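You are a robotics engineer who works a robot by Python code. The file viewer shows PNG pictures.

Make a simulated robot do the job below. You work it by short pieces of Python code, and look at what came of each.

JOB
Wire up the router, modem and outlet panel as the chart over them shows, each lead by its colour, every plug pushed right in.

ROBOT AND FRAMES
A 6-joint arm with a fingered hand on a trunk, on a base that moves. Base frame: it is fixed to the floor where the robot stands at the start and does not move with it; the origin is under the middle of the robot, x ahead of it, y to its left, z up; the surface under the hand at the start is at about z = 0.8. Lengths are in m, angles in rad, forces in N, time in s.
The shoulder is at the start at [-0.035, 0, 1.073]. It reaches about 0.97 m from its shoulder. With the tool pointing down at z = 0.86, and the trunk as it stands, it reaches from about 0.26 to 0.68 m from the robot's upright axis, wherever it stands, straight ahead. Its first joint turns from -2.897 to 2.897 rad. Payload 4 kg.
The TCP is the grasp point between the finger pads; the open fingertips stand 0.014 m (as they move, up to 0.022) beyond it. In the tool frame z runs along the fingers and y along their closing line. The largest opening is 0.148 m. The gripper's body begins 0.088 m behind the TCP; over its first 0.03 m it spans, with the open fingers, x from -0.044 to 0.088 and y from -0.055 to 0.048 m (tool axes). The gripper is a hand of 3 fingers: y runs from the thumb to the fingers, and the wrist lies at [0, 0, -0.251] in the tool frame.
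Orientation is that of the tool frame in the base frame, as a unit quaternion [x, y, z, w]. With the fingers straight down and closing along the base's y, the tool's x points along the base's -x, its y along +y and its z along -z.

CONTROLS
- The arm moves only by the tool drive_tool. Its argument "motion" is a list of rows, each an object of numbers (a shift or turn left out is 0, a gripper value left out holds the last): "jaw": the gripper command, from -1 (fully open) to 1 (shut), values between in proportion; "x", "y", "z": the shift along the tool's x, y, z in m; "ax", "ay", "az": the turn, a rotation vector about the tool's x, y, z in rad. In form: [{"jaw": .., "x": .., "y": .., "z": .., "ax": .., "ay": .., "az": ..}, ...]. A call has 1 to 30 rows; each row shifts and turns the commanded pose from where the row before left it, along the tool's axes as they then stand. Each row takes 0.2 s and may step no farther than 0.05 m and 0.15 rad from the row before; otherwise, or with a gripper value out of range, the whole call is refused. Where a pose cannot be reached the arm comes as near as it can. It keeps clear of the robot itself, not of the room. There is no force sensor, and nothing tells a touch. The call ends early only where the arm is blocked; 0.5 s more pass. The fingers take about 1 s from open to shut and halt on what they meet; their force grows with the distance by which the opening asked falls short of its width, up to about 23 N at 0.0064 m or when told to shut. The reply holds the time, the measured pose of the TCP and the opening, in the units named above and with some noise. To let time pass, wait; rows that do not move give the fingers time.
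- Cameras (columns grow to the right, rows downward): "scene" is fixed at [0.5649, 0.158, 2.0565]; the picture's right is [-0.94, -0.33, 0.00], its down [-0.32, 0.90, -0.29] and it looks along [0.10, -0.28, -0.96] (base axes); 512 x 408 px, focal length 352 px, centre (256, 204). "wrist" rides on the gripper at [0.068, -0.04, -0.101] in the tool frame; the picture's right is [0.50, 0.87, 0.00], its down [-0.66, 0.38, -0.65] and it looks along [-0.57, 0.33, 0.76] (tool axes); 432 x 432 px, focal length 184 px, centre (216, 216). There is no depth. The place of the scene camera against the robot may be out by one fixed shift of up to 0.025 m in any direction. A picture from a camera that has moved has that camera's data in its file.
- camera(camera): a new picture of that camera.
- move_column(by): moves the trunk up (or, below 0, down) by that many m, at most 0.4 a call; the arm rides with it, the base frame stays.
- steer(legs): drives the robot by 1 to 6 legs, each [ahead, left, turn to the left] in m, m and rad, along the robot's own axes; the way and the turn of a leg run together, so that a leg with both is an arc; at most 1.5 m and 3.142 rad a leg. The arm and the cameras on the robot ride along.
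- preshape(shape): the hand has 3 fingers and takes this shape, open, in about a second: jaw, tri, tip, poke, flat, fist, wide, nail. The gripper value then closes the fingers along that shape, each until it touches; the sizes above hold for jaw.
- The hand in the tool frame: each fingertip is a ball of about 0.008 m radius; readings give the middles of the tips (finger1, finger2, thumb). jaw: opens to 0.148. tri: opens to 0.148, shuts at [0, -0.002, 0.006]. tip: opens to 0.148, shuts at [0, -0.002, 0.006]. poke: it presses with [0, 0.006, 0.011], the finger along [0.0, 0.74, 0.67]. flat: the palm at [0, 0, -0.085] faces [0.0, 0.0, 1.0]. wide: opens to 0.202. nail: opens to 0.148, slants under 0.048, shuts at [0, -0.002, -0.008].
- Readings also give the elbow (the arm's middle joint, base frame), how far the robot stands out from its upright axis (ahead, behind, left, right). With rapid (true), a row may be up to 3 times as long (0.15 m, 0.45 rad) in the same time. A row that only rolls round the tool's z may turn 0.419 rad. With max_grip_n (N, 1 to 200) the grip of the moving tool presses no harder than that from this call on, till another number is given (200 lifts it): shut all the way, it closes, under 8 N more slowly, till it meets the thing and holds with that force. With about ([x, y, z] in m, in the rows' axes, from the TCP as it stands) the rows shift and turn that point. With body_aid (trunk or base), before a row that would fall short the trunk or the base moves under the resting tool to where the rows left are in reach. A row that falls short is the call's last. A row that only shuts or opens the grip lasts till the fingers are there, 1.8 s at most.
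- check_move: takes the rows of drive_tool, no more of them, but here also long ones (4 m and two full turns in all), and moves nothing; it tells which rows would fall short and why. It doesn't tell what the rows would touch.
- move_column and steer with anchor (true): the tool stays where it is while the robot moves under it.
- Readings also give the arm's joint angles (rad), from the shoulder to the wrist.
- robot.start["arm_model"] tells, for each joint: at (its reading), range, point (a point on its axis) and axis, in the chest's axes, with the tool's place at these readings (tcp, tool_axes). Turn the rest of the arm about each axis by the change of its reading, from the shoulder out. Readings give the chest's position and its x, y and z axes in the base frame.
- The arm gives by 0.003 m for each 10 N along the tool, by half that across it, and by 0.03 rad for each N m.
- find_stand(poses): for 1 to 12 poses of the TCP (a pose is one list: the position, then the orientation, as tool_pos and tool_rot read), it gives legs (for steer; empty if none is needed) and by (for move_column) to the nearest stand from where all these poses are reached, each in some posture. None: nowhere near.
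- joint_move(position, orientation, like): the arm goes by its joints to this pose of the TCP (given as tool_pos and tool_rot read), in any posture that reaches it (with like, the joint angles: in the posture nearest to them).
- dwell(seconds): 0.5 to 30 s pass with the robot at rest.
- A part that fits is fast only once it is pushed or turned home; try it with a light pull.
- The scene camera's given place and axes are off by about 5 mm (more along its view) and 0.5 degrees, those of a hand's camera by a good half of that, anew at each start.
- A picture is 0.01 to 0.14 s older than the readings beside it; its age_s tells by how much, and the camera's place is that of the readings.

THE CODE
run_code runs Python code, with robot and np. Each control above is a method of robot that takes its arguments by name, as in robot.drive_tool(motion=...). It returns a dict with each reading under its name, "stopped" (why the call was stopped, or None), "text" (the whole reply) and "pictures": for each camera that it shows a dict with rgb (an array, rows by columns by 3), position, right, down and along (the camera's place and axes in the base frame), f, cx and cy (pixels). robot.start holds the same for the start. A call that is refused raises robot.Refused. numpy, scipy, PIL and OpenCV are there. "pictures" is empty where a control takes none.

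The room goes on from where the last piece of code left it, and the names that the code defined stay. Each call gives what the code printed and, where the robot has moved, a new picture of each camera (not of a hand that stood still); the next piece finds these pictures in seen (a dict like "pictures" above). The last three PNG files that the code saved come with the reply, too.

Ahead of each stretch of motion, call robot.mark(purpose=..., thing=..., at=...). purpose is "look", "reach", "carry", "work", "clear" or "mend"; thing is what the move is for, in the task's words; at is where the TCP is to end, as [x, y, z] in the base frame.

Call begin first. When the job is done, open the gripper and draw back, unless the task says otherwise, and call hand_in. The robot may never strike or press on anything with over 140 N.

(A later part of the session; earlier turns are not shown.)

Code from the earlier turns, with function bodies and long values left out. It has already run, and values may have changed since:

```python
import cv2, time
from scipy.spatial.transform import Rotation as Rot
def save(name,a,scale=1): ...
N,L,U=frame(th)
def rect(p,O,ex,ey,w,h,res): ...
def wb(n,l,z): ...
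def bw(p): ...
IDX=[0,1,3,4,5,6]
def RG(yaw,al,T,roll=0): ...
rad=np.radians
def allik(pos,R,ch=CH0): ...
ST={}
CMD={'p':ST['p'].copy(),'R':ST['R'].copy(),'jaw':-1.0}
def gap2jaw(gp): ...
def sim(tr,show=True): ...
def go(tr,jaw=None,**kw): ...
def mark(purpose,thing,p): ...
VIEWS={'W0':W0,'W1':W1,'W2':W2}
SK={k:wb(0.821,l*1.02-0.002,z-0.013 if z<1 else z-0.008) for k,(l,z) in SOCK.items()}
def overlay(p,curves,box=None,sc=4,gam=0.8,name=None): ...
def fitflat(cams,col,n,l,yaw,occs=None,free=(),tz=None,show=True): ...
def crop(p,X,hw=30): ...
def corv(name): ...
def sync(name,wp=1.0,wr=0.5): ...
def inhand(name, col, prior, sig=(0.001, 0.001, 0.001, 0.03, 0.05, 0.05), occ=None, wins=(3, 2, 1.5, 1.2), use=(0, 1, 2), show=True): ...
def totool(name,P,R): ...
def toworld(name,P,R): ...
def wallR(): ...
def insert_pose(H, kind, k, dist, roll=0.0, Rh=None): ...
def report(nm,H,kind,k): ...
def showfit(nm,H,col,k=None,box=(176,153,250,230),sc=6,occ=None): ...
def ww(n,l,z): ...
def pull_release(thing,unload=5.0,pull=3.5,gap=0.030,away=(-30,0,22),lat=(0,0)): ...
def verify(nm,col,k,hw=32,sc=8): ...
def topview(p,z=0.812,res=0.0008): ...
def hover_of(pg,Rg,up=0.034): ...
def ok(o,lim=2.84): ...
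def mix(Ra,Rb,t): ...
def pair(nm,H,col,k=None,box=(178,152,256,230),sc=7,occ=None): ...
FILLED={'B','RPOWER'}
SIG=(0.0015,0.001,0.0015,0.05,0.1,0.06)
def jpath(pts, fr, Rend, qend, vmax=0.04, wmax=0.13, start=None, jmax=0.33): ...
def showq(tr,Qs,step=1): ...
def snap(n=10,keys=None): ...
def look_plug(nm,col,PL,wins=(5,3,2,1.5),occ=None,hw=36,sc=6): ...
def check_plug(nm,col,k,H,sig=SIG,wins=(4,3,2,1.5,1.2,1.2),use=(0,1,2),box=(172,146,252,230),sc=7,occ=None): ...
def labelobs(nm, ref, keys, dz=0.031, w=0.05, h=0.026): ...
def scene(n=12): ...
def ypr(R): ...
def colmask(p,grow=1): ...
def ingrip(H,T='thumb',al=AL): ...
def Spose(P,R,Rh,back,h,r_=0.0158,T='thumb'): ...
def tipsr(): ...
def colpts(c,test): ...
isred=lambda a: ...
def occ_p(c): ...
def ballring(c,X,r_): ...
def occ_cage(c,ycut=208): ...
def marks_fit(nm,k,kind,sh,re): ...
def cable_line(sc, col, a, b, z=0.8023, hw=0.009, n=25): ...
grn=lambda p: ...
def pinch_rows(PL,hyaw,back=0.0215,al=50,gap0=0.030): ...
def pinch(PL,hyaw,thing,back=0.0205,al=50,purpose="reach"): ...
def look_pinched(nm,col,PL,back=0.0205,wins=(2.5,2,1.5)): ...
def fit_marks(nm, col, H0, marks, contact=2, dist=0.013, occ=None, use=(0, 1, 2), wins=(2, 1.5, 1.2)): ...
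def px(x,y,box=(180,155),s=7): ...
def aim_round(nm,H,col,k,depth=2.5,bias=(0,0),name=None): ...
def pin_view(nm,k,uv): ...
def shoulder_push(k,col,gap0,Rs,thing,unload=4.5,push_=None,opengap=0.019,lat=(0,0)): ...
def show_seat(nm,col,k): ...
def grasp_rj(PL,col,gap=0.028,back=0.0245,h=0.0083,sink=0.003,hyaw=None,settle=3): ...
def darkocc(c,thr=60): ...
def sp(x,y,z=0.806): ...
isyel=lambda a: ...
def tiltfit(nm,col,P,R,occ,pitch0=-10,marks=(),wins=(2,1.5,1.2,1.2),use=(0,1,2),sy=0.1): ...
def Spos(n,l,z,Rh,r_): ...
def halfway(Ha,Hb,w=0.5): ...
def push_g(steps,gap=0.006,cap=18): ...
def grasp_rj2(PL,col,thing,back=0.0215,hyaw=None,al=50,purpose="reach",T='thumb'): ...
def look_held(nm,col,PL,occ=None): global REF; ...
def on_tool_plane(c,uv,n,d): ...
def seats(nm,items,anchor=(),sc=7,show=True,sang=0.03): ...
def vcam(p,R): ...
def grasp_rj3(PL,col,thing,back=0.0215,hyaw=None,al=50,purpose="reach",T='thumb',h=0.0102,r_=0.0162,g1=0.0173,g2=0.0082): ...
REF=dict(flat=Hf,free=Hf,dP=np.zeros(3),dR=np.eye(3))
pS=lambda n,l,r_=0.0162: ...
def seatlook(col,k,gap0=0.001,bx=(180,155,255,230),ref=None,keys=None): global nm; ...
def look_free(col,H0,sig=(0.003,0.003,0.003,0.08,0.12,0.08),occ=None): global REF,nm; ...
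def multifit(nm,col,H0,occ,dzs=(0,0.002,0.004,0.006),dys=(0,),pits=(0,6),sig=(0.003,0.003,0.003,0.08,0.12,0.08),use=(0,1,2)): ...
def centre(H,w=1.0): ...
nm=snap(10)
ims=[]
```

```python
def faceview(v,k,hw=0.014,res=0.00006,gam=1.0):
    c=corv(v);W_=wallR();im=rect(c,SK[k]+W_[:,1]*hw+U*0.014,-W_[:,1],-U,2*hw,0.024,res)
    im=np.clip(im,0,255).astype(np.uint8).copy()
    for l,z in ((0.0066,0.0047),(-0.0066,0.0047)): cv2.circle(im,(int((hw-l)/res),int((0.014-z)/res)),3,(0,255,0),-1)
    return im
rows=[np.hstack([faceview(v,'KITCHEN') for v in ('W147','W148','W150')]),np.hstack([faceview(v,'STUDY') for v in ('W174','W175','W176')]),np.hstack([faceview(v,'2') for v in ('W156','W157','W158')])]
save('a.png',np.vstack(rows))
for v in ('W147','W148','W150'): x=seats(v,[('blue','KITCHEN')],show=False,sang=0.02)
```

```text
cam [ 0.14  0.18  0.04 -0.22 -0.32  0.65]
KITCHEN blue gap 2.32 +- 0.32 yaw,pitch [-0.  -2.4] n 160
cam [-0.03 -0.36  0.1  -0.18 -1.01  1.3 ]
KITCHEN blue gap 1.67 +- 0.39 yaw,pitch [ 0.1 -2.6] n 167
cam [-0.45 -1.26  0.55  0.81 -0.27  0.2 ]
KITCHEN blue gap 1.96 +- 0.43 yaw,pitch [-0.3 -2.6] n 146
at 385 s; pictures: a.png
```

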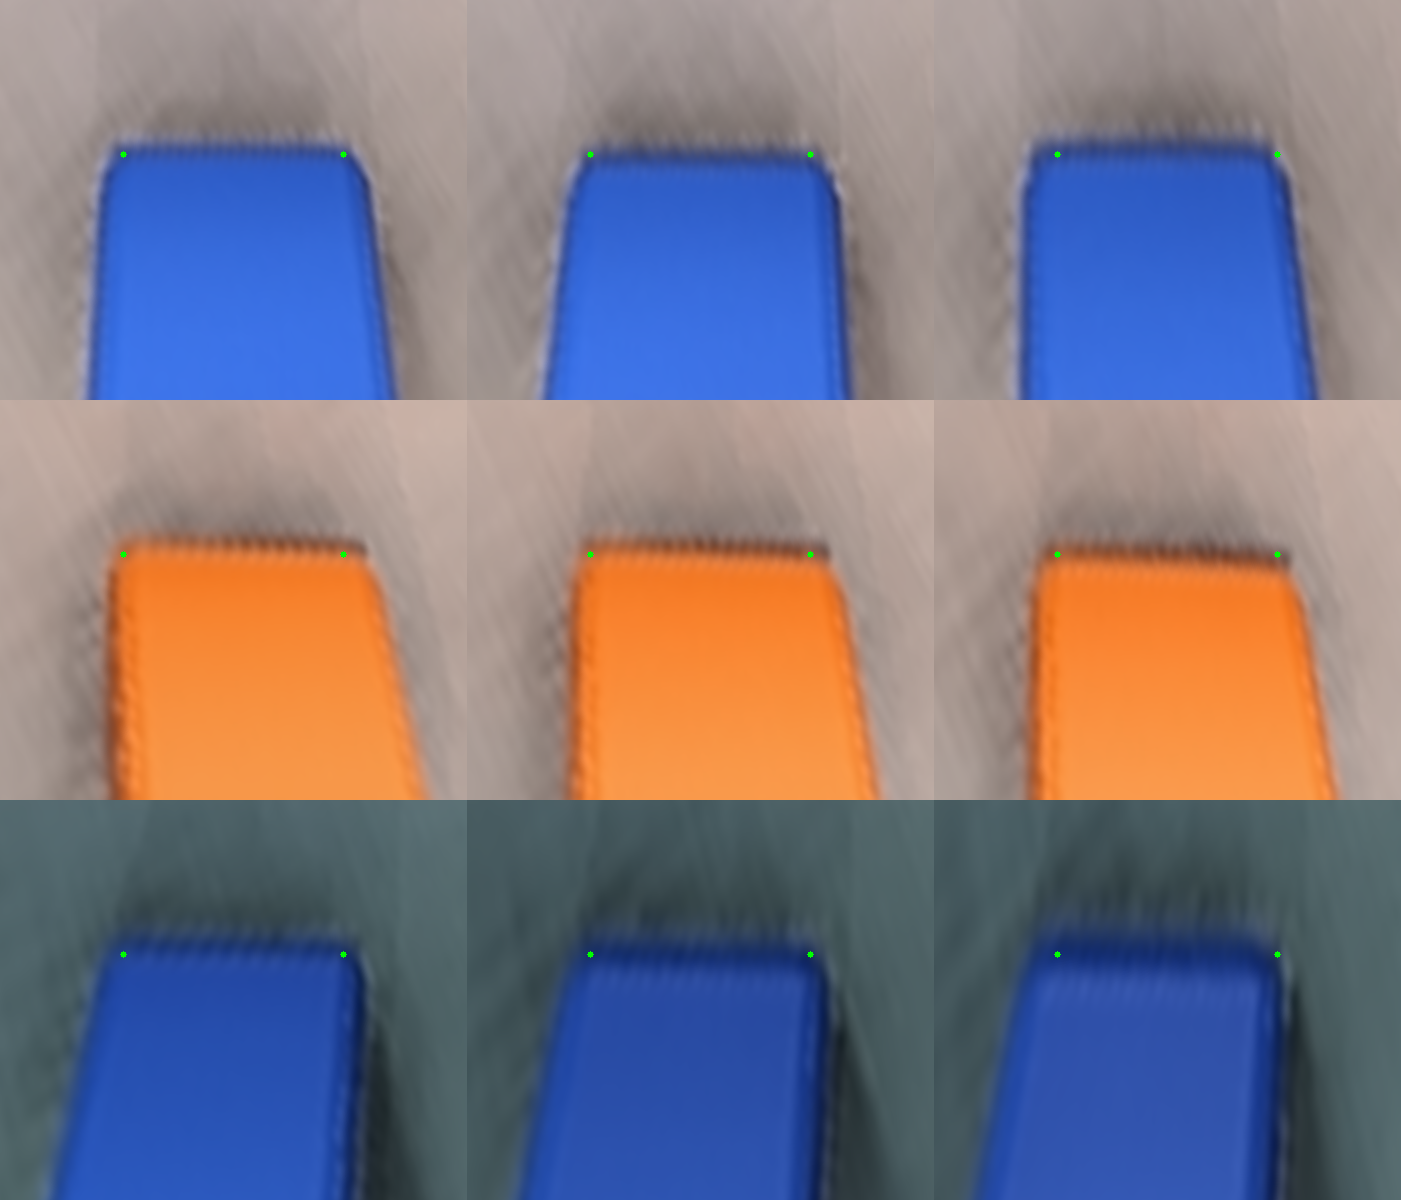

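```python
pull_release("pink plug in HALL",5.0,2.5,away=(-28,4,24))
nm=snap(10);print(labelobs(nm,'W174',['HALL']))
x=seats(nm,[('pink','HALL'),('orange','STUDY')],show=False,sang=0.02)
save('a.png',np.hstack([verify(nm,'pink','HALL',sc=6),cv2.resize(faceview(nm,'HALL'),(448,384))]))
sc=scene(16);save('b.png',topview(sc))
```

```text
t 386.0 at [0.7898 0.1019 1.0703] err mm [ 1.0402  0.8223 -0.6169] rot err deg [ 0.23 -0.31 -0.16] gap 0.0176 q [-0.099  0.337  1.674 -1.504  0.119 -1.592]
t 387.7 at [0.7618 0.1068 1.0931] err mm [ 1.0774  1.9236 -1.8169] rot err deg [ 0.23 -0.31 -0.16] gap 0.03 q [-0.117  0.243  1.754 -1.395  0.136 -1.696]
W177 sockets ['STREET', 'AERIAL']
1
cam [-0.21 -0.19 -0.01  0.17 -0.35 -0.97]
HALL pink gap 0.93 +- 0.38 yaw,pitch [0.4 0.2] n 80
STUDY orange gap 1.1 +- 0.43 yaw,pitch [-2.5 -1.3] n 125
at 388 s; pictures: scene, wrist, a.png, b.png
```

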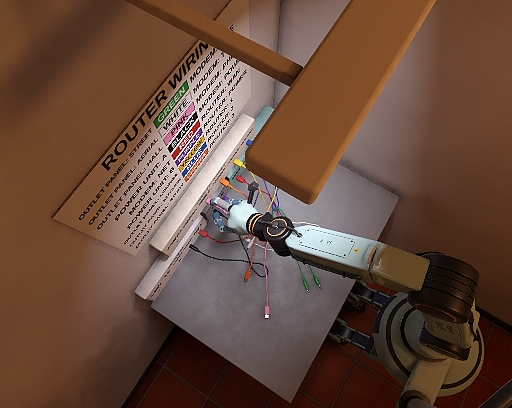

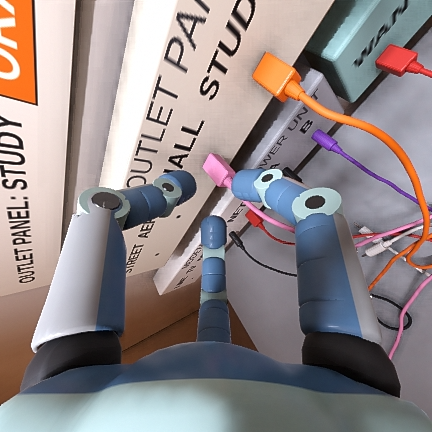

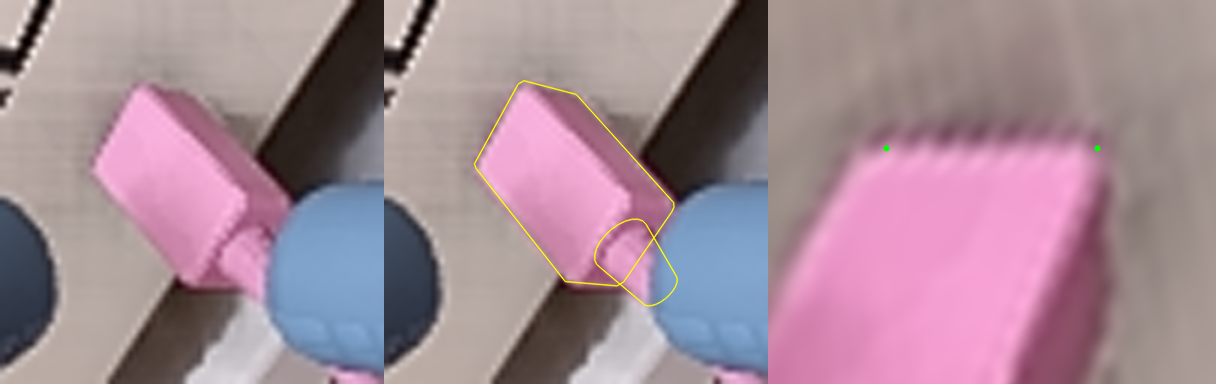

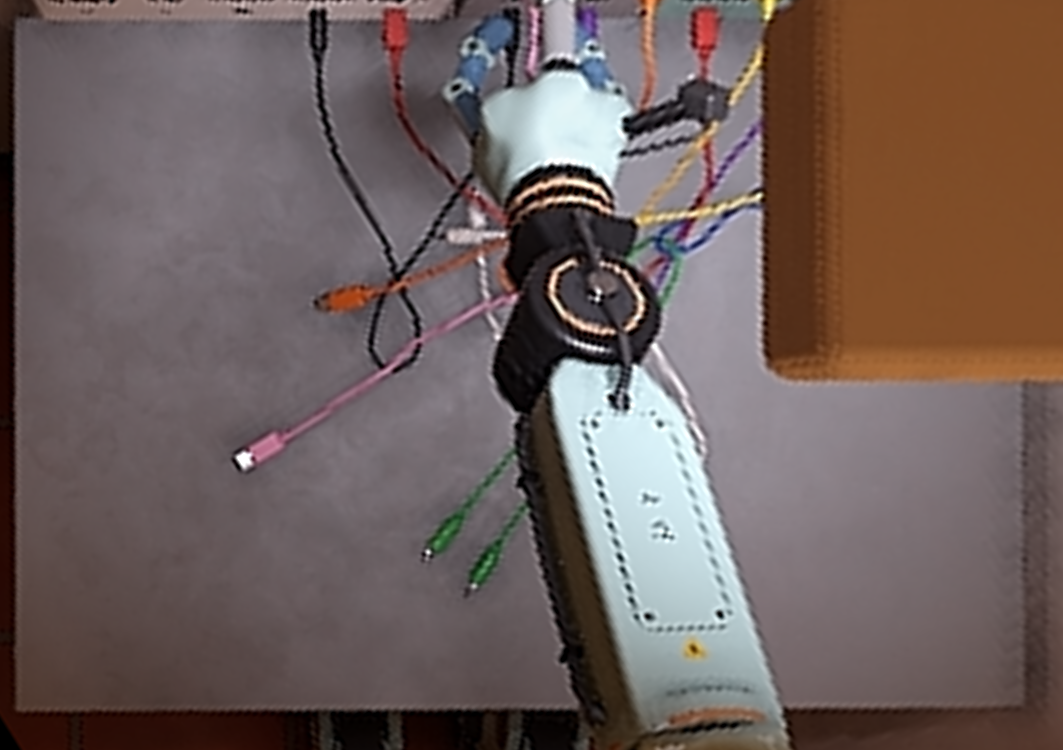

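```python
FILLED.add('HALL')
PP2=fitflat([sc],'pink',0.484,0.283,rad(120))[:2]
Rg=RG(rad(121),rad(46),'thumb');pg=Spose(*PP2,Rg,0.0215,0.0115,0.0178);ph=hover_of(pg,Rg,0.028)
qs=allik(ph,Rg,ST['ch']);print([q[IDX].round(2) for q in qs]);qe=[q for q in qs if q[5]<0][0]
sync(nm,1.0)
tr,Qs=jpath([wb(0.70,0.12,1.10),wb(0.575,0.20,0.99),ph+ww(10,-8,25),ph],[0.08,0.55,0.96,1.0],Rg,qe);showq(tr,Qs,2)
if ok(sim(tr,False)):
    mark("reach","pink lead's second plug",pg);go(tr,jaw=gap2jaw(0.028),max_grip_n=200)
    nm=snap(12,keys=[]);print(nm);PP2b=look_plug(nm,'pink',PP2,wins=(7,5,3,2,1.5),hw=40);sync(nm,1.0);c=corv(nm)
    Ht=inhand(nm,'pink',totool(nm,*PP2b),sig=(0.004,0.004,0.003,0.1,0.2,0.1),occ=colmask(c,1),wins=(3,2,1.5,1.2,1.2))
    P,R=toworld(nm,*Ht);print(bw(P),ypr(R));save('b.png',showfit(nm,Ht,'pink',None,crop(c,P-R[:,0]*0.012,32),10,colmask(c,1)))
```

```text
pink front at [0.4858 0.2797 0.8062] yaw 118.9 table 0.8 {'Lb': np.float64(27.0), 'w': np.float64(15.2), 'h': np.float64(12.3)} rms 0.17
[array([-0.09,  0.7 ,  1.66,  0.77,  1.16,  0.6 ]), array([-0.09,  0.7 ,  1.66, -2.37, -1.16, -2.54])]
sync mm [ 0.7093  0.6152 -0.8746] deg [ 0.19 -0.25 -0.08]
[-0.11  0.19  1.82 -1.4   0.11 -1.73] [0.741 0.109 1.098] wrist [0.54 0.11 1.24] z [ 0.81 -0.   -0.58]
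[-0.1   0.05  2.01 -1.51 -0.04 -1.82] [0.678 0.13  1.096] wrist [0.48 0.1  1.25] z [ 0.78  0.13 -0.61]
[-0.08  0.02  2.1  -1.63 -0.19 -1.92] [0.639 0.152 1.07 ] wrist [0.46 0.09 1.23] z [ 0.71  0.26 -0.65]
[-0.05  0.05  2.13 -1.75 -0.35 -2.02] [0.609 0.172 1.038] wrist [0.46 0.08 1.21] z [ 0.6   0.38 -0.7 ]
[-0.03  0.12  2.12 -1.87 -0.51 -2.12] [0.585 0.192 1.004] wrist [0.47 0.07 1.19] z [ 0.46  0.48 -0.74]
[-0.02  0.21  2.07 -1.99 -0.66 -2.22] [0.565 0.209 0.974] wrist [0.49 0.07 1.17] z [ 0.3   0.57 -0.77]
[-0.01  0.32  1.98 -2.11 -0.82 -2.32] [0.551 0.224 0.945] wrist [0.52 0.07 1.14] z [ 0.12  0.63 -0.77]
[-0.03  0.45  1.87 -2.22 -0.96 -2.41] [0.538 0.238 0.915] wrist [0.56 0.07 1.1 ] z [-0.07  0.65 -0.75]
[-0.06  0.6   1.74 -2.33 -1.1  -2.5 ] [0.523 0.253 0.878] wrist [0.59 0.09 1.06] z [-0.27  0.64 -0.72]
[-0.09  0.7   1.66 -2.37 -1.16 -2.54] [0.512 0.262 0.85 ] wrist [0.6  0.11 1.02] z [-0.37  0.62 -0.69]
t 392.0 at [0.511  0.2629 0.8497] err mm [-0.9599  1.0643 -0.2311] rot err deg [0.01 0.01 0.15] gap 0.0284 q [-0.087  0.7    1.665 -2.375 -1.164 -2.543]
W178 sockets []
W178
pink front [0.4843 0.2794 0.8062] yaw 119.7 table 0.8 {} rms px 0.21 [89]
sync mm [-0.1524 -0.8794 -0.3106] deg [0.04 0.09 0.21]
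in hand: shift mm [-0.53 -0.78  1.26] roll,pitchdown,yaw deg [-0.1  1.2  0.8] n 124 rms px 0.2
[0.485  0.2791 0.807 ] [120.5  -1.2  -0.1]
at 392 s; pictures: scene, wrist, a.png, b.png
```

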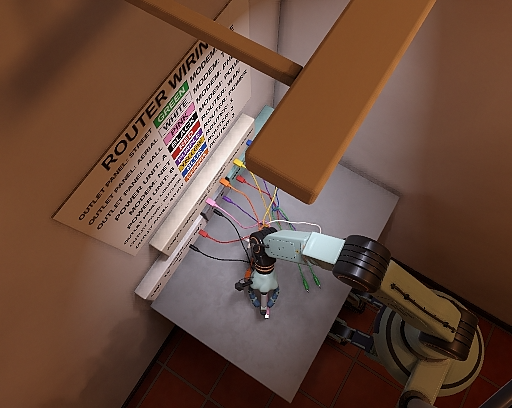

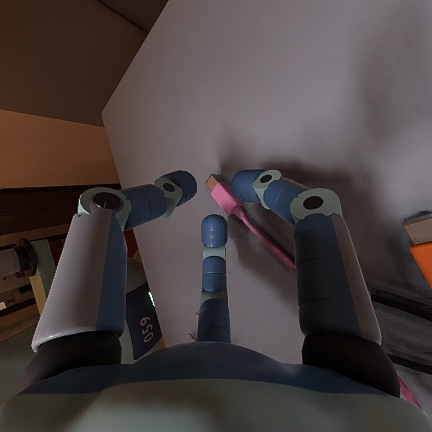

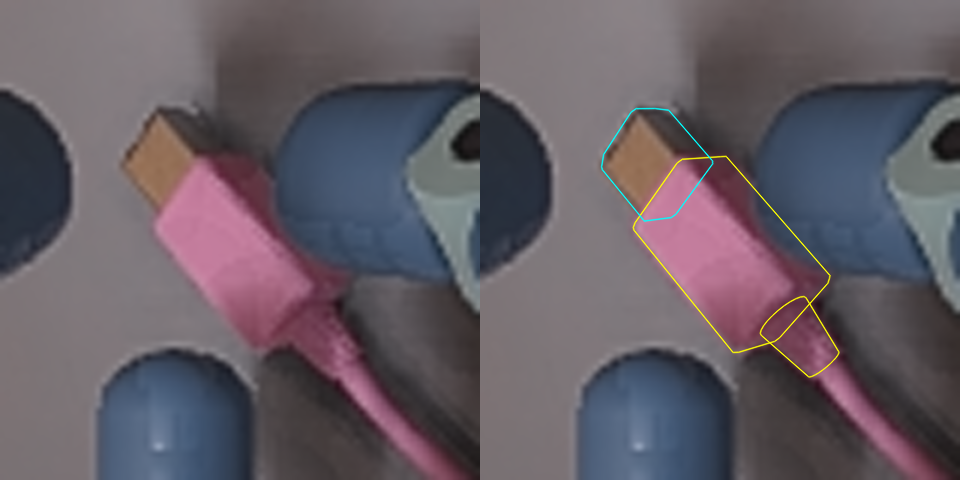

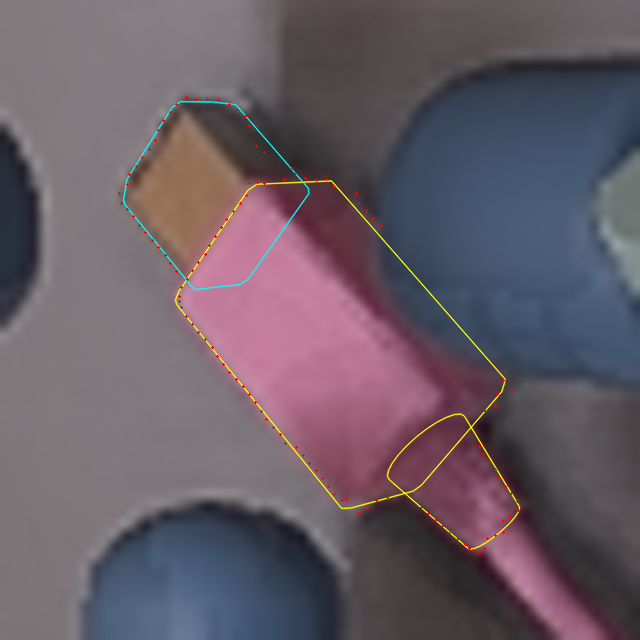

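```python
PP2=PP2b
grasp_rj3(PP2,'pink',"pink lead's second plug",hyaw=120,al=50,h=0.0080,r_=0.0178,g1=0.0205,g2=0.0115)
def look_free(col,PL,dzs=(0,0.002,0.004,0.006),pits=(0,6),occ=None,tool=False):
    global nm,REF
    nm=snap(12,keys=[]);c=corv(nm);occ=colmask(c,1) if occ is None else occ
    Hf=multifit(nm,col,PL if tool else totool(nm,*PL),occ,dzs=dzs,pits=pits);ingrip(Hf);Hc=centre(Hf)
    P,R=toworld(nm,*Hc);print(nm,bw(P),ypr(R));ingrip(Hc);print((ST['tips']*1000).round(1).tolist())
    save('a.png',showfit(nm,Hf,col,None,(180,160,255,235),10,occ));REF=dict(flat=Hf,free=Hf,dP=np.zeros(3),dR=np.eye(3));return Hc
HP=look_free('pink',PP2)
```

```text
t 398.2 at [0.4952 0.2629 0.8202] err mm [0.0527 1.1332 1.654 ] rot err deg [-0.24 -0.04 -0.07] gap 0.0201 q [-0.07   0.764  1.702 -2.302 -1.15  -2.637]
gap 0.0201 r [13.4 14.1 10.2] z [3.4 4.5 2.4]
W179 sockets []
scores [np.float64(83.0), np.float64(82.6), np.float64(82.5), np.float64(82.5), np.float64(82.4), np.float64(82.4), np.float64(82.3), np.float64(82.1)]
plug vs hand: yaw,pitch up,roll [ 1.2  0.1 -0.4]  S in plug frame mm [-23.2  -1.2  -1. ]  tips [[-22.5, -14.1, 3.8], [-21.7, 11.9, 2.5], [-13.9, -1.6, 15.3]]
centre shift [-1.07 -1.1   1.66]
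W179 [0.4863 0.2796 0.8123] [121.3  -0.2  -0.3]
plug vs hand: yaw,pitch up,roll [ 1.2  0.1 -0.4]  S in plug frame mm [-22.1  -0.1  -2.7]  tips [[-21.4, -13.0, 2.1], [-20.6, 13.0, 0.8], [-12.8, -0.5, 13.6]]
[[12.8, 3.9, 3.4], [-13.2, 4.9, 4.5], [0.0, -10.2, 2.4]]
at 404 s; pictures: scene, wrist, a.png
```

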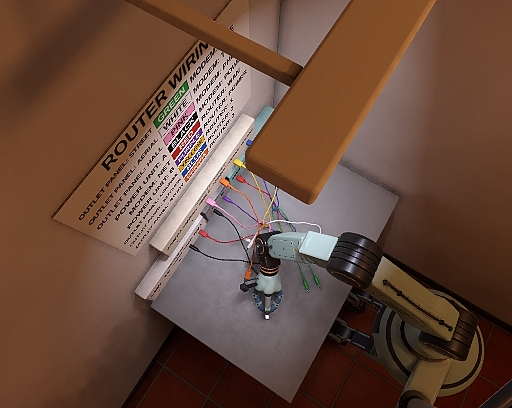

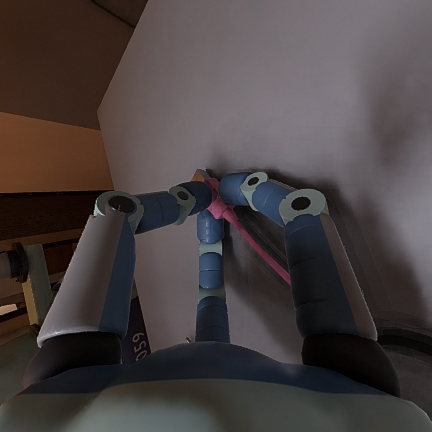

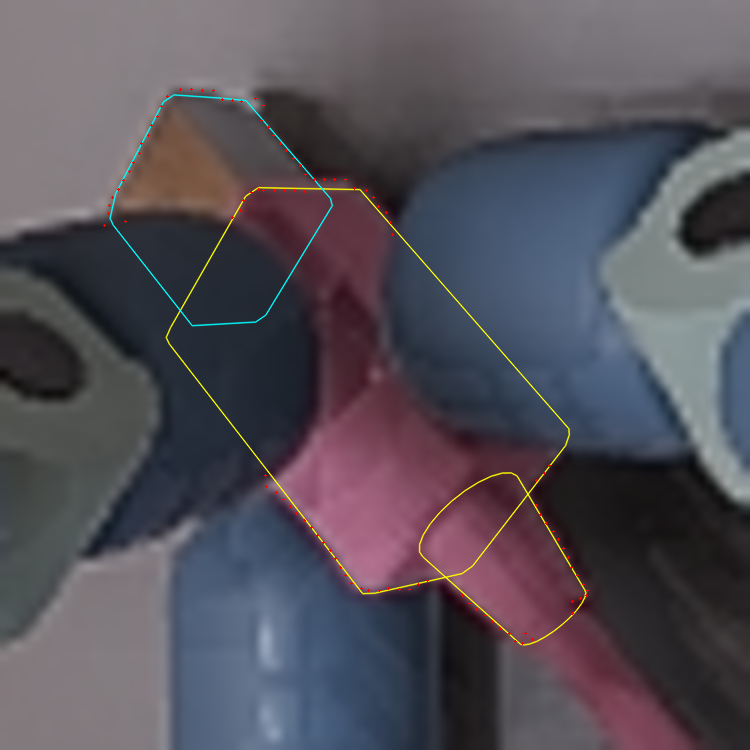

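```python
pe,Re=insert_pose(HP,'rj','PHONE',0.017)
qs=allik(pe,Re,ST['ch']);print([q[IDX].round(2) for q in qs]);qe=[q for q in qs if q[5]>0][0]
sync(nm,1.0);p0=CMD['p']
pts=[p0+ww(2,0,22),wb(0.525,0.275,0.90),wb(0.60,0.29,0.955),wb(0.68,0.292,0.955),pe+ww(-30,0,6),pe]
tr,Qs=jpath(pts,[0.0,0.18,0.58,0.90,0.99,1.0],Re,qe)
showq(tr,Qs,2)
if ok(sim(tr,False)):
    mark("carry","pink lead's second plug to modem PHONE",pe)
    go(tr,jaw=[None,gap2jaw(0.010)]+[None]*(len(tr)-2),max_grip_n=8);tipsr();print((ST['tips']*1000).round(1).tolist())
    nm=snap(12);c=corv(nm);occ=colmask(c,1)
    Hn=multifit(nm,'pink',HP,occ,dzs=(0,-0.002,-0.004),pits=(0,6));report(nm,Hn,'rj','PHONE');ingrip(Hn)
    save('a.png',pair(nm,Hn,'pink','PHONE',(165,140,250,230),7,occ));HU=centre(Hn);report(nm,HU,'rj','PHONE')
```

```text
[array([-0.44,  0.61,  1.61, -1.76,  0.39, -1.12]), array([-0.44,  0.61,  1.61,  1.38, -0.39,  2.02])]
sync mm [ 2.3196 -0.1969  1.2214] deg [-0.25 -0.03 -0.01]
[-0.07  0.71  1.72 -2.31 -1.16 -2.63] [0.499 0.262 0.841] wrist [0.59 0.1  1.01] z [-0.36  0.66 -0.65]
[-0.1   0.54  1.84 -2.25 -0.99 -2.47] [0.515 0.271 0.884] wrist [0.56 0.11 1.07] z [-0.19  0.65 -0.74]
[-0.14  0.42  1.93 -2.18 -0.81 -2.29] [0.533 0.277 0.91 ] wrist [0.54 0.12 1.11] z [-0.01  0.61 -0.79]
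[-0.18  0.33  1.98 -2.12 -0.62 -2.11] [0.554 0.281 0.932] wrist [0.51 0.14 1.14] z [ 0.16  0.56 -0.81]
[-0.24  0.28  2.01 -2.05 -0.44 -1.92] [0.577 0.286 0.949] wrist [0.5  0.16 1.15] z [ 0.31  0.5  -0.81]
[-0.3   0.28  2.01 -1.98 -0.25 -1.74] [0.602 0.29  0.955] wrist [0.49 0.19 1.15] z [ 0.44  0.41 -0.8 ]
[-0.36  0.3   1.99 -1.92 -0.06 -1.56] [0.628 0.293 0.955] wrist [0.49 0.21 1.15] z [ 0.55  0.32 -0.78]
[-0.41  0.35  1.93 -1.86  0.12 -1.38] [0.656 0.293 0.955] wrist [0.5  0.24 1.14] z [ 0.64  0.21 -0.74]
[-0.45  0.44  1.83 -1.8   0.29 -1.22] [0.695 0.291 0.952] wrist [0.52 0.27 1.13] z [ 0.71  0.09 -0.7 ]
[-0.44  0.58  1.65 -1.76  0.38 -1.12] [0.75  0.288 0.934] wrist [0.56 0.29 1.1 ] z [ 0.76 -0.   -0.65]
t 408.7 at [0.7592 0.2893 0.9319] err mm [-2.5481  1.0461 -0.4005] rot err deg [ 0.05  0.13 -0.06] gap 0.0186 q [-0.44   0.606  1.623 -1.765  0.389 -1.11 ]
gap 0.0186 r [14.9 14.1 10.2] z [4.5 4.5 2.4]
[[14.5, 3.4, 4.5], [-13.2, 4.9, 4.5], [0.0, -10.2, 2.4]]
W180 sockets ['LINE', 'PHONE']
scores [np.float64(82.6), np.float64(82.3), np.float64(82.3), np.float64(81.8), np.float64(81.7), np.float64(46.8)]
W180 tip-socket mm (in,left,up) [-17.77   4.26   0.21] yaw,pitch up,roll deg [ 6.2  4.2 -4.6]
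plug vs hand: yaw,pitch up,roll [ 7.3  4.2 -5.1]  S in plug frame mm [-24.9   0.   -0.7]  tips [[-24.3, -15.0, 2.5], [-21.8, 12.6, 3.6], [-14.5, -2.6, 14.7]]
centre shift [-1.15 -1.19  1.74]
W180 tip-socket mm (in,left,up) [-18.92   3.08   1.95] yaw,pitch up,roll deg [ 6.2  4.2 -4.6]
at 414 s; pictures: scene, wrist, a.png
```

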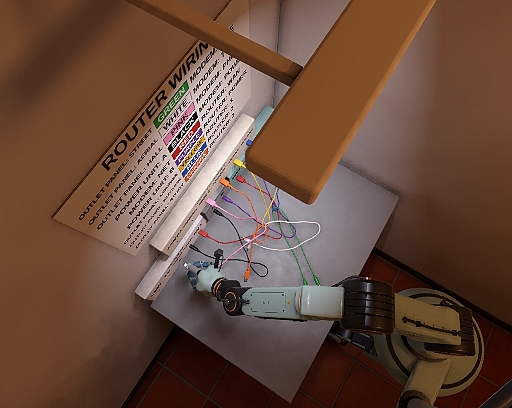

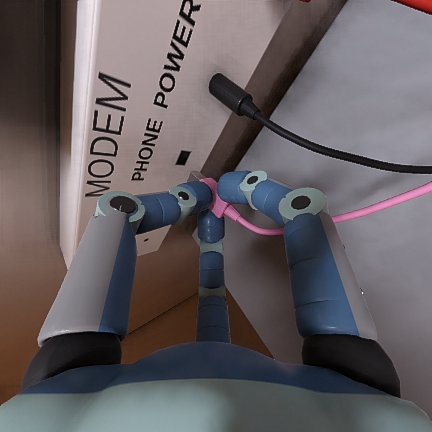

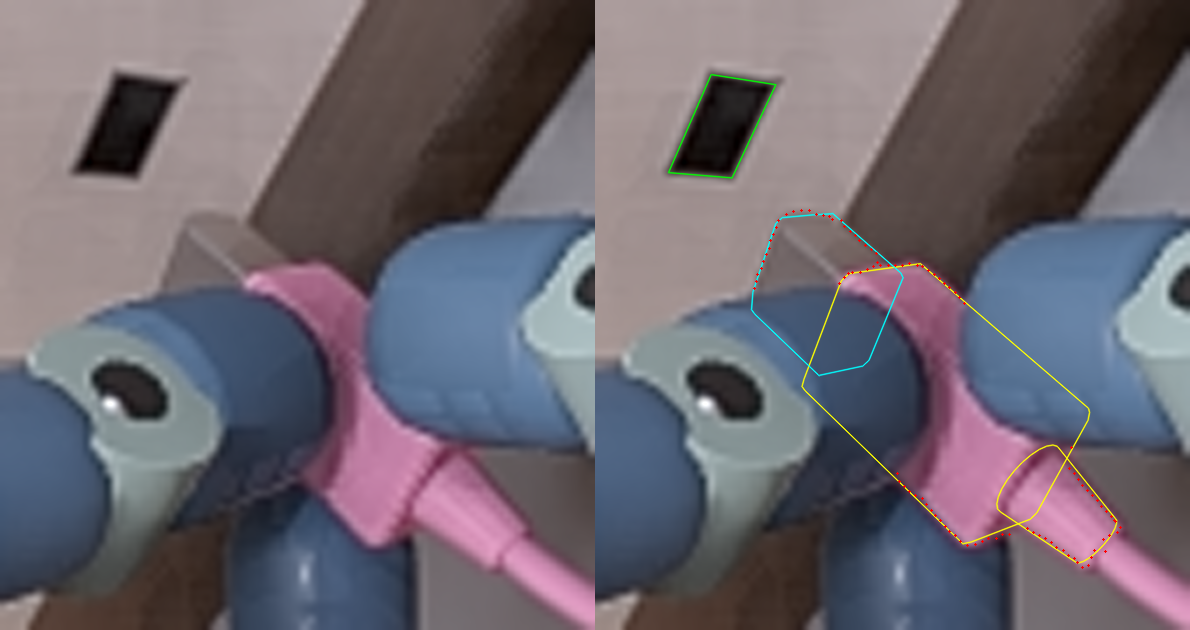

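```python
sync(nm,1.0)
p1,R1=insert_pose(HU,'rj','PHONE',0.005)
tr=[(0.55*CMD['p']+0.45*p1,mix(CMD['R'],R1,0.5)),(p1+ww(-2,0,0),R1),(p1,R1)]
if ok(sim(tr,False)):
    go(tr);tipsr()
    nm=snap(12);print(labelobs(nm,'W180',['PHONE','MPOWER']));c=corv(nm);occ=colmask(c,1)
    Hn=multifit(nm,'pink',HU,occ,dzs=(0,),pits=(0,3));report(nm,Hn,'rj','PHONE');ingrip(Hn)
    save('a.png',pair(nm,Hn,'pink','PHONE',(175,150,245,225),8,occ));HU=centre(Hn);report(nm,HU,'rj','PHONE')
```

```text
sync mm [-3.202   0.2243 -0.6294] deg [0.04 0.07 0.06]
t 419.7 at [0.7729 0.2901 0.9316] err mm [ 0.1804  1.3159 -0.7773] rot err deg [ 0.04 -0.1   0.06] gap 0.0186 q [-0.431  0.641  1.497 -1.333  0.389 -1.424]
gap 0.0186 r [14.9 13.6 10.2] z [4.5 4.  2.4]
W181 sockets ['LINE', 'PHONE']
label MPOWER poor 0.64
view fit [-0.1 -0.8  1.9  2.5 -0.7 -0.5  0.1  0.3  0.3  1.2  0.1  0.6]
1
scores [np.float64(76.6), np.float64(76.6)]
W181 tip-socket mm (in,left,up) [-4.09  2.35  0.99] yaw,pitch up,roll deg [ 1.7  5.1 -1.8]
plug vs hand: yaw,pitch up,roll [ 9.3  9.  -7.2]  S in plug frame mm [-24.7   0.7  -0.1]  tips [[-24.3, -14.4, 2.5], [-21.5, 12.6, 4.6], [-13.2, -2.7, 14.2]]
centre shift [-0.77 -0.92  1.35]
W181 tip-socket mm (in,left,up) [-4.95  1.44  2.29] yaw,pitch up,roll deg [ 1.7  5.1 -1.8]
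at 425 s; pictures: scene, wrist, a.png
```

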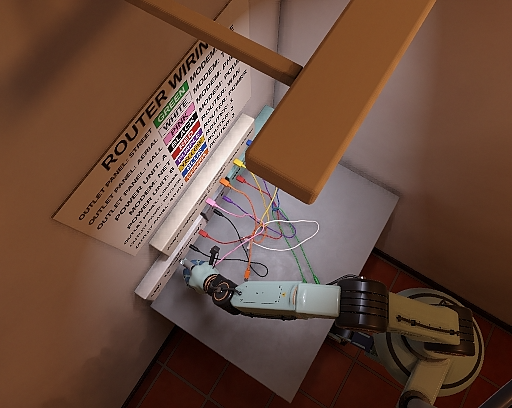

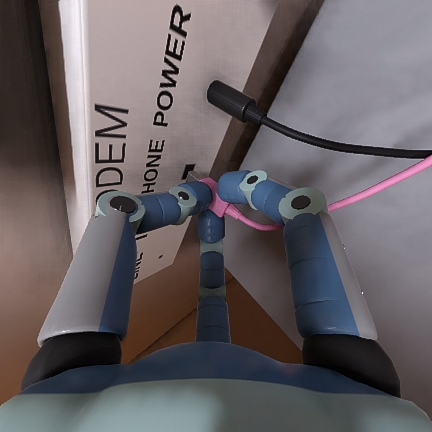

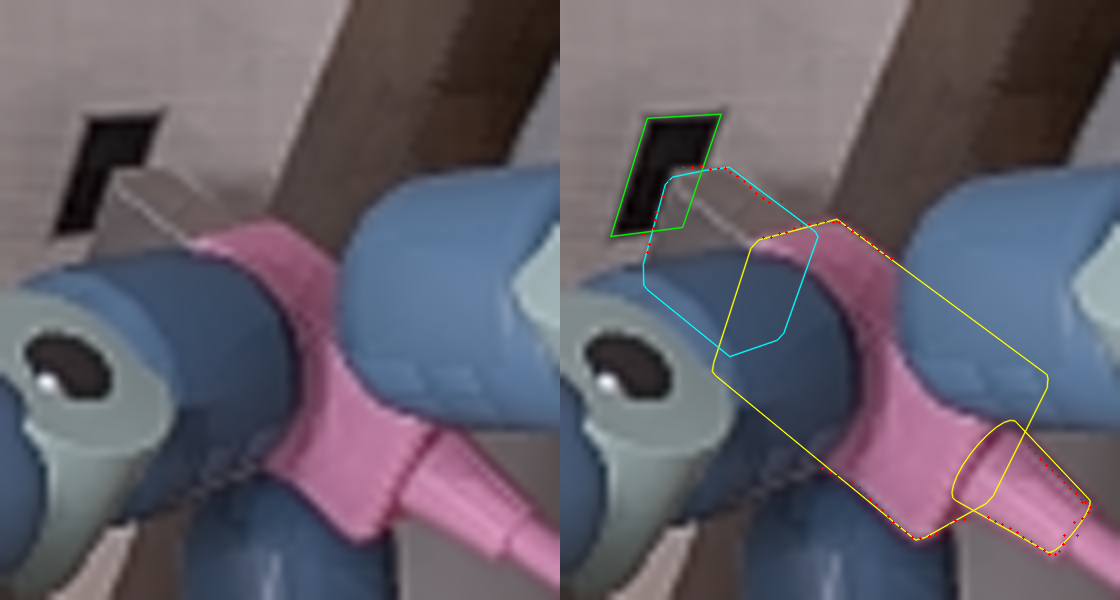

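```python
nm=snap(8,keys=[]);labelobs(nm,'W181',['PHONE']);c=corv(nm);occ=colmask(c,1)
Hn=inhand(nm,'pink',Hn,sig=SIG,occ=occ,wins=(2,1.5,1.2));HU=centre(Hn);e=report(nm,HU,'rj','PHONE')
sync(nm,1.0,0)
Rl=insert_pose(HU,'rj','PHONE',0)[1];R1=mix(CMD['R'],Rl,0.3)
p1,_=insert_pose(HU,'rj','PHONE',0.0,Rh=R1);p1=p1+ww(0,-0.3,-0.3)
if np.abs(e[1:]).max()<0.005:
    mark("work","pink lead's plug into socket PHONE",p1+ww(13,0,0))
    go([(p1+ww(-4,0,0),R1),(p1+ww(-2,0,0),R1),(p1+ww(2.2,0,0),R1)])
    nm=snap(8,keys=[]);print(labelobs(nm,'W181',['PHONE']));Hn3,HU3=check_plug(nm,'pink','PHONE',HU,box=(178,155,233,210),sc=11,wins=(2,1.5,1.2));tipsr()
```

```text
W182 sockets ['LINE', 'PHONE']
view fit [-0.3 -0.9  1.6  3.3 -0.5 -0.4  0.1  0.3  0.4  1.2  0.2  0.7]
in hand: shift mm [ 0.16 -0.09 -0.49] roll,pitchdown,yaw deg [-1.6 -3.2 -0.3] n 101 rms px 0.29
centre shift [-0.7  -0.96  1.36]
W182 tip-socket mm (in,left,up) [-4.98  1.33  3.59] yaw,pitch up,roll deg [ 1.6  8.3 -3.4]
sync mm [ 0.0407  0.7216 -0.197 ] deg [ 0.09 -0.14  0.12]
t 434.5 at [0.7816 0.2878 0.9302] err mm [ 1.3846 -0.4253  0.2889] rot err deg [0.4  0.02 0.07] gap 0.0191 q [-0.414  0.658  1.44  -1.114  0.382 -1.635]
W183 sockets ['LINE', 'TV']
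label PHONE poor 0.64
0
in hand: shift mm [ 0.32  0.48 -0.81] roll,pitchdown,yaw deg [ 0.6 -1.7  0.5] n 102 rms px 0.28
W183 tip-socket mm (in,left,up) [ 1.72 -1.01  0.3 ] yaw,pitch up,roll deg [ 1.6  7.3 -1.6]
gap 0.0191 r [14.9 13.6 10.2] z [4.5 4.  2.4]
at 434 s; pictures: scene, wrist, a.png
```

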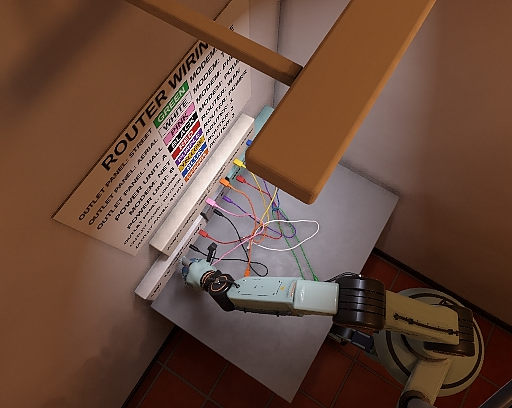

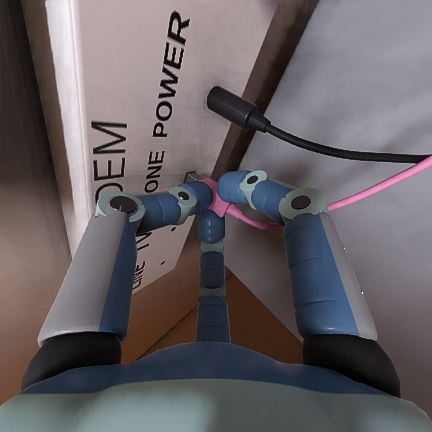

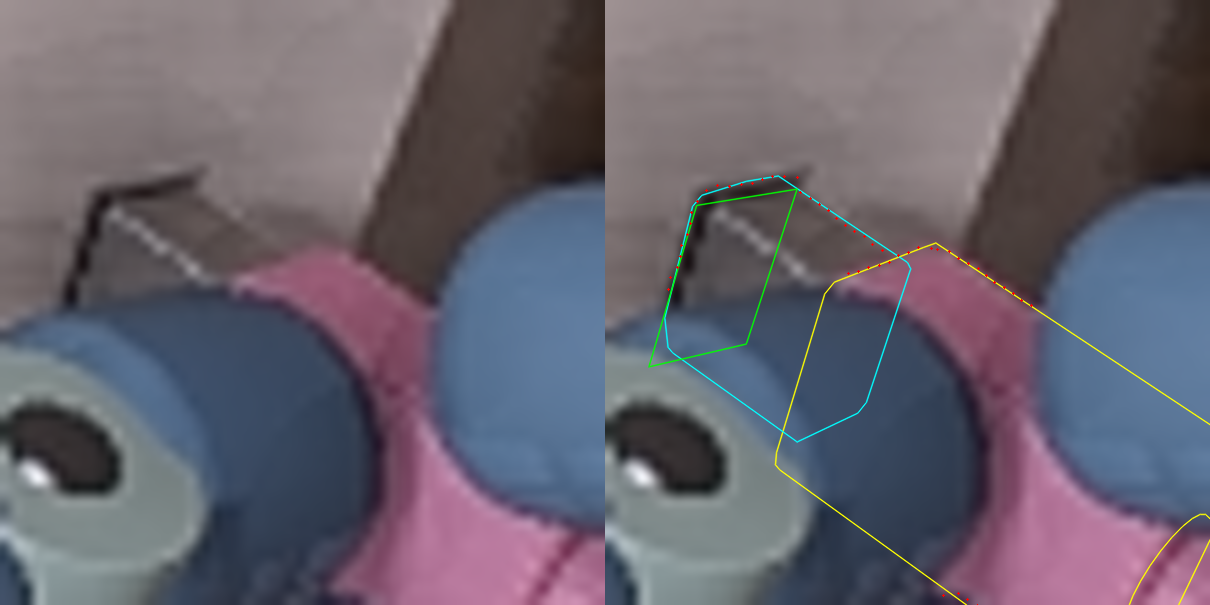

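```python
p0,R0=CMD['p'].copy(),CMD['R'].copy();Sm=np.array([0,0.0042,0.0043]);S0=p0+R0@Sm
print('lean',np.degrees(np.arccos(-R0[2,2])))
def lean_rows(steps,S0,R0):
    tr=[]
    for n,l,z,a in steps:
        R=Rot.from_rotvec(-L*rad(a)).as_matrix()@R0;tr.append((S0+ww(n,l,z)-R@Sm,R))
    return tr
tr=lean_rows([(1.5,0.3,1.5,0),(4.5,0.7,2.8,1),(8,1,3.4,6),(12.5,1,3.5,11),(17.5,1,3.3,12)],S0,R0)
print('lean end',np.degrees(np.arccos(-tr[-1][1][2,2])))
if ok(sim(tr)):
    go(tr,jaw=[gap2jaw(0.009),None,None,gap2jaw(0.007),None],max_grip_n=18)
    seatlook('pink','PHONE')
```

```text
lean 42.862437925847104
lean end 54.858104075250424
[[-0.41  0.66  1.43 -1.1   0.39 -1.65  0.    0.78  0.29  0.93  0.61  0.29  1.12]
 [-0.42  0.66  1.43 -1.16  0.39 -1.6   0.    0.78  0.29  0.93  0.61  0.29  1.11]
 [-0.42  0.66  1.49 -1.53  0.38 -1.23  0.    0.79  0.29  0.93  0.6   0.29  1.1 ]
 [-0.43  0.67  1.53 -1.86  0.42 -0.9   0.    0.79  0.29  0.93  0.59  0.29  1.08]
 [-0.43  0.68  1.52 -1.9   0.43 -0.86  0.    0.8   0.29  0.93  0.59  0.29  1.08]]
t 435.9 at [0.7927 0.2888 0.9337] err mm [-3.7057 -0.5517  0.597 ] rot err deg [0.26 0.55 0.16] gap 0.0175 q [-0.426  0.672  1.531 -1.883  0.419 -0.873]
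W184 sockets ['LINE', 'TV']
gap 0.0175 r [13.2 13.7  3.8] z [ 2.6  3.  -1.5]
[array([-22.6, -13.7,   4.2]), array([-20.4,  12.3,   5.6]), array([-20.9,  -1.8,  13.1])]
sync mm [-4.9793 -1.7817  0.9838] deg [0.31 0.59 0.19]
W184 PHONE gap mm -0.59 +- 0.42 yaw,pitch up [-3.1  3.4] [1.7 2.2] off [-0.38 -0.26] n 61 rms 0.25
at 436 s; pictures: scene, wrist, a.png
```

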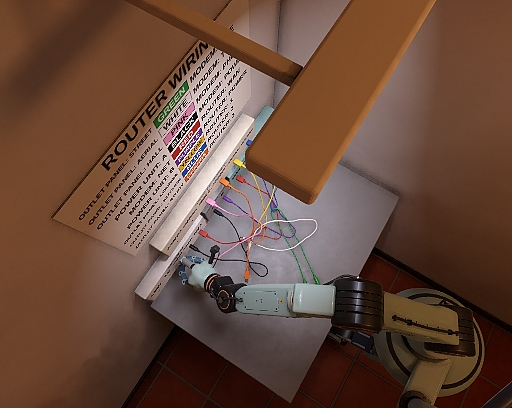

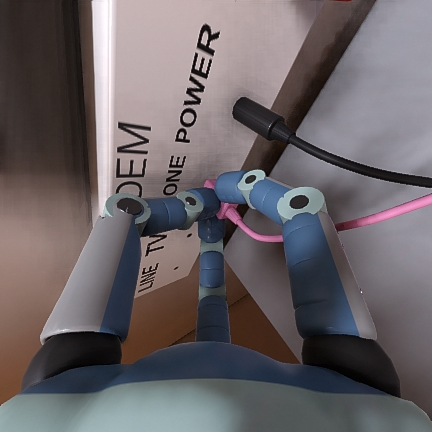

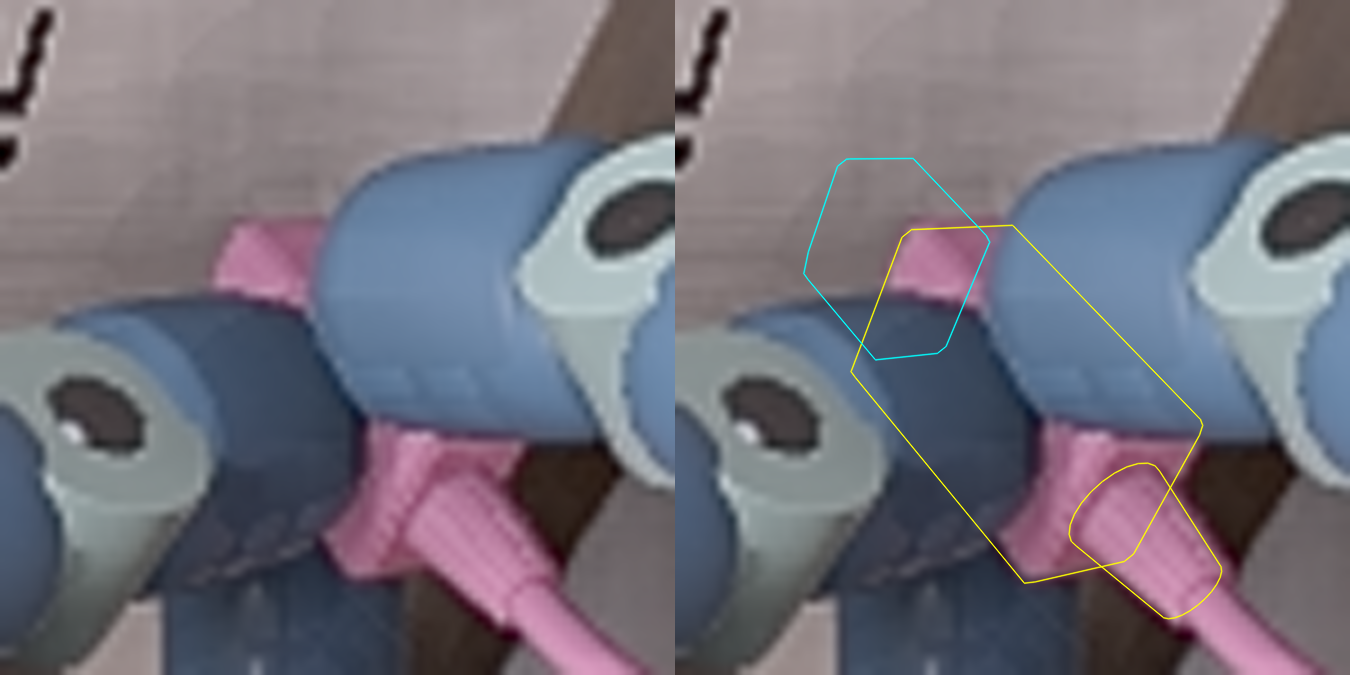

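```python
pull_release("pink plug in modem PHONE",5.0,2.5,away=(-28,4,26))
nm=snap(10);print(labelobs(nm,'W180',['PHONE']))
x=seats(nm,[('pink','PHONE'),('black','MPOWER')],show=False,sang=0.02)
save('a.png',np.hstack([verify(nm,'pink','PHONE',sc=6),cv2.resize(faceview(nm,'PHONE'),(448,384))]))
sc=scene(16);save('b.png',topview(sc))
```

```text
t 436.9 at [0.7914 0.2894 0.9329] err mm [ 2.4234  0.1187 -0.203 ] rot err deg [0.31 0.44 0.25] gap 0.0175 q [-0.428  0.667  1.548 -1.916  0.426 -0.838]
t 438.0 at [0.76   0.2933 0.9569] err mm [-0.9065  0.2436 -2.203 ] rot err deg [0.24 0.36 0.22] gap 0.0305 q [-0.463  0.572  1.655 -1.904  0.456 -0.829]
W185 sockets ['LINE', 'TV']
label PHONE poor 0.74
0
cam [ 0.05  0.27 -0.13  0.47  0.53  0.3 ]
PHONE pink gap 0.49 +- 0.46 yaw,pitch [0.4 0. ] n 81
MPOWER black gap -0.27 +- 0.48 yaw,pitch [0.6 1.2] n 94
at 438 s; pictures: scene, wrist, a.png, b.png
```

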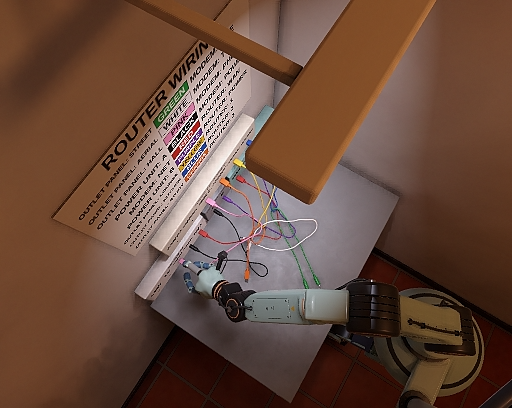

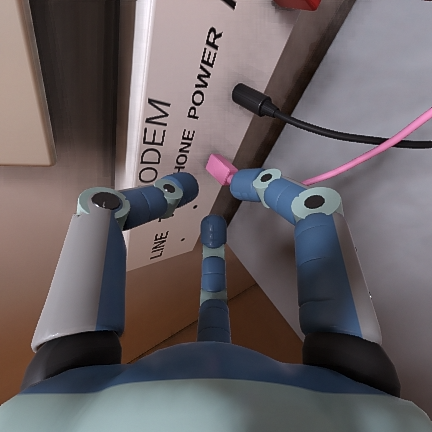

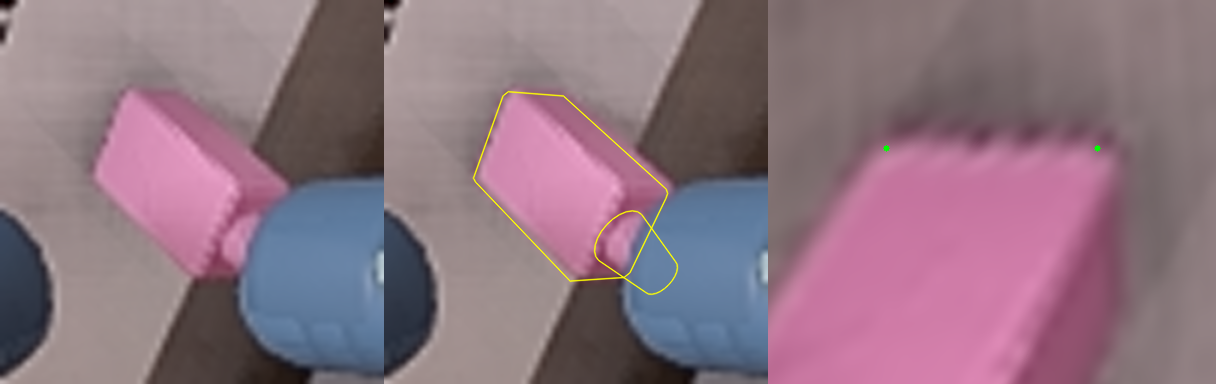

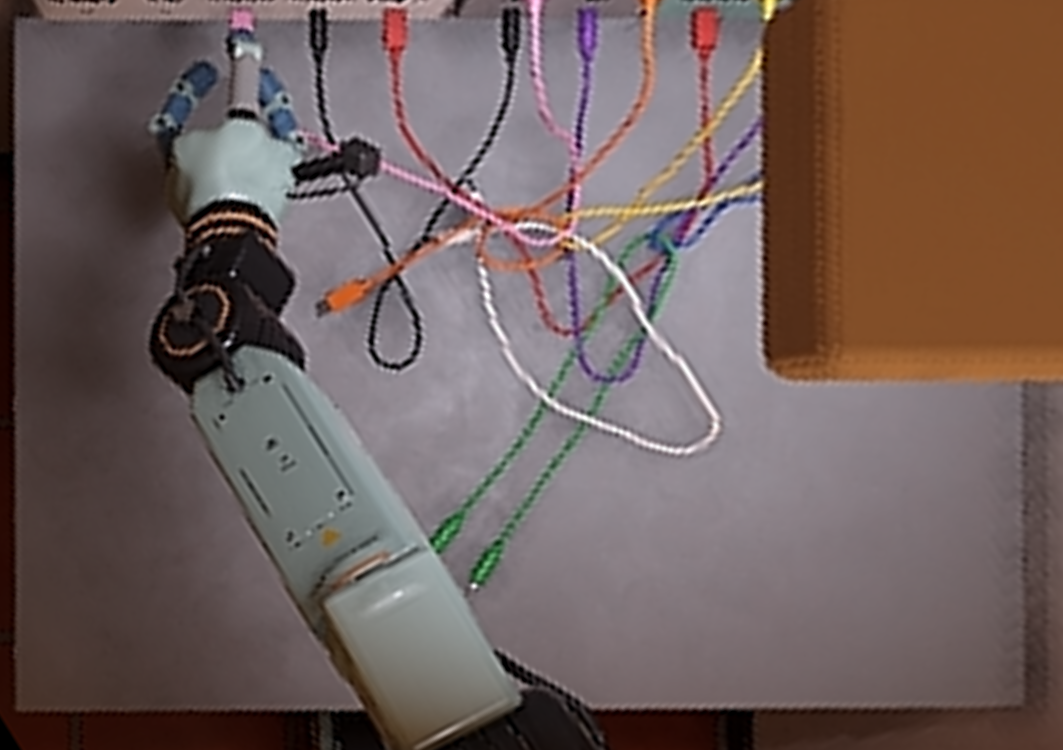

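```python
FILLED.add('PHONE')
c=corv(nm);pc=c['position'];print('lens',bw(pc),'TCP',bw(ST['p']),'scene cam',bw(sc['position']))
im=rect(sc,wb(bw(pc)[0]+0.05,bw(pc)[1]+0.06,pc[2]+0.01),-L,-N,0.12,0.1,0.0002)
im=np.clip(im,0,255).astype(np.uint8).copy();cv2.circle(im,(300,250),4,(0,255,0),-1)
for i in range(1,4): cv2.line(im,(300+50*i,0),(300+50*i,30),(0,255,0),1)
save('a.png',im)
ims=[]
for v in ('W165','W169'):
    cc=corv(v);ls=[(np.array([wb(n,l,z) for z in np.linspace(0.8,1.4,12)]),col) for n,l,col in ((0.86,-0.35,(0,255,0)),(0.86,-0.40,(255,255,0)),(0.86,-0.45,(255,0,0)))]
    ims.append(overlay(cc,ls,(232,40,432,300),3))
save('b.png',np.hstack(ims))
save('c.png',overlay(sc,[(np.array([wb(n,l,z) for n in np.linspace(0.2,0.86,8)]),col) for l,z,col in ((-0.347,0.8,(0,255,0)),)],(230,60,450,280),5,gam=0.6))
```

```text
lens [0.694  0.2219 1.038 ] TCP [0.76   0.2933 0.9569] scene cam [0.5218 0.291  2.0597]
at 438 s; pictures: a.png, b.png, c.png
```

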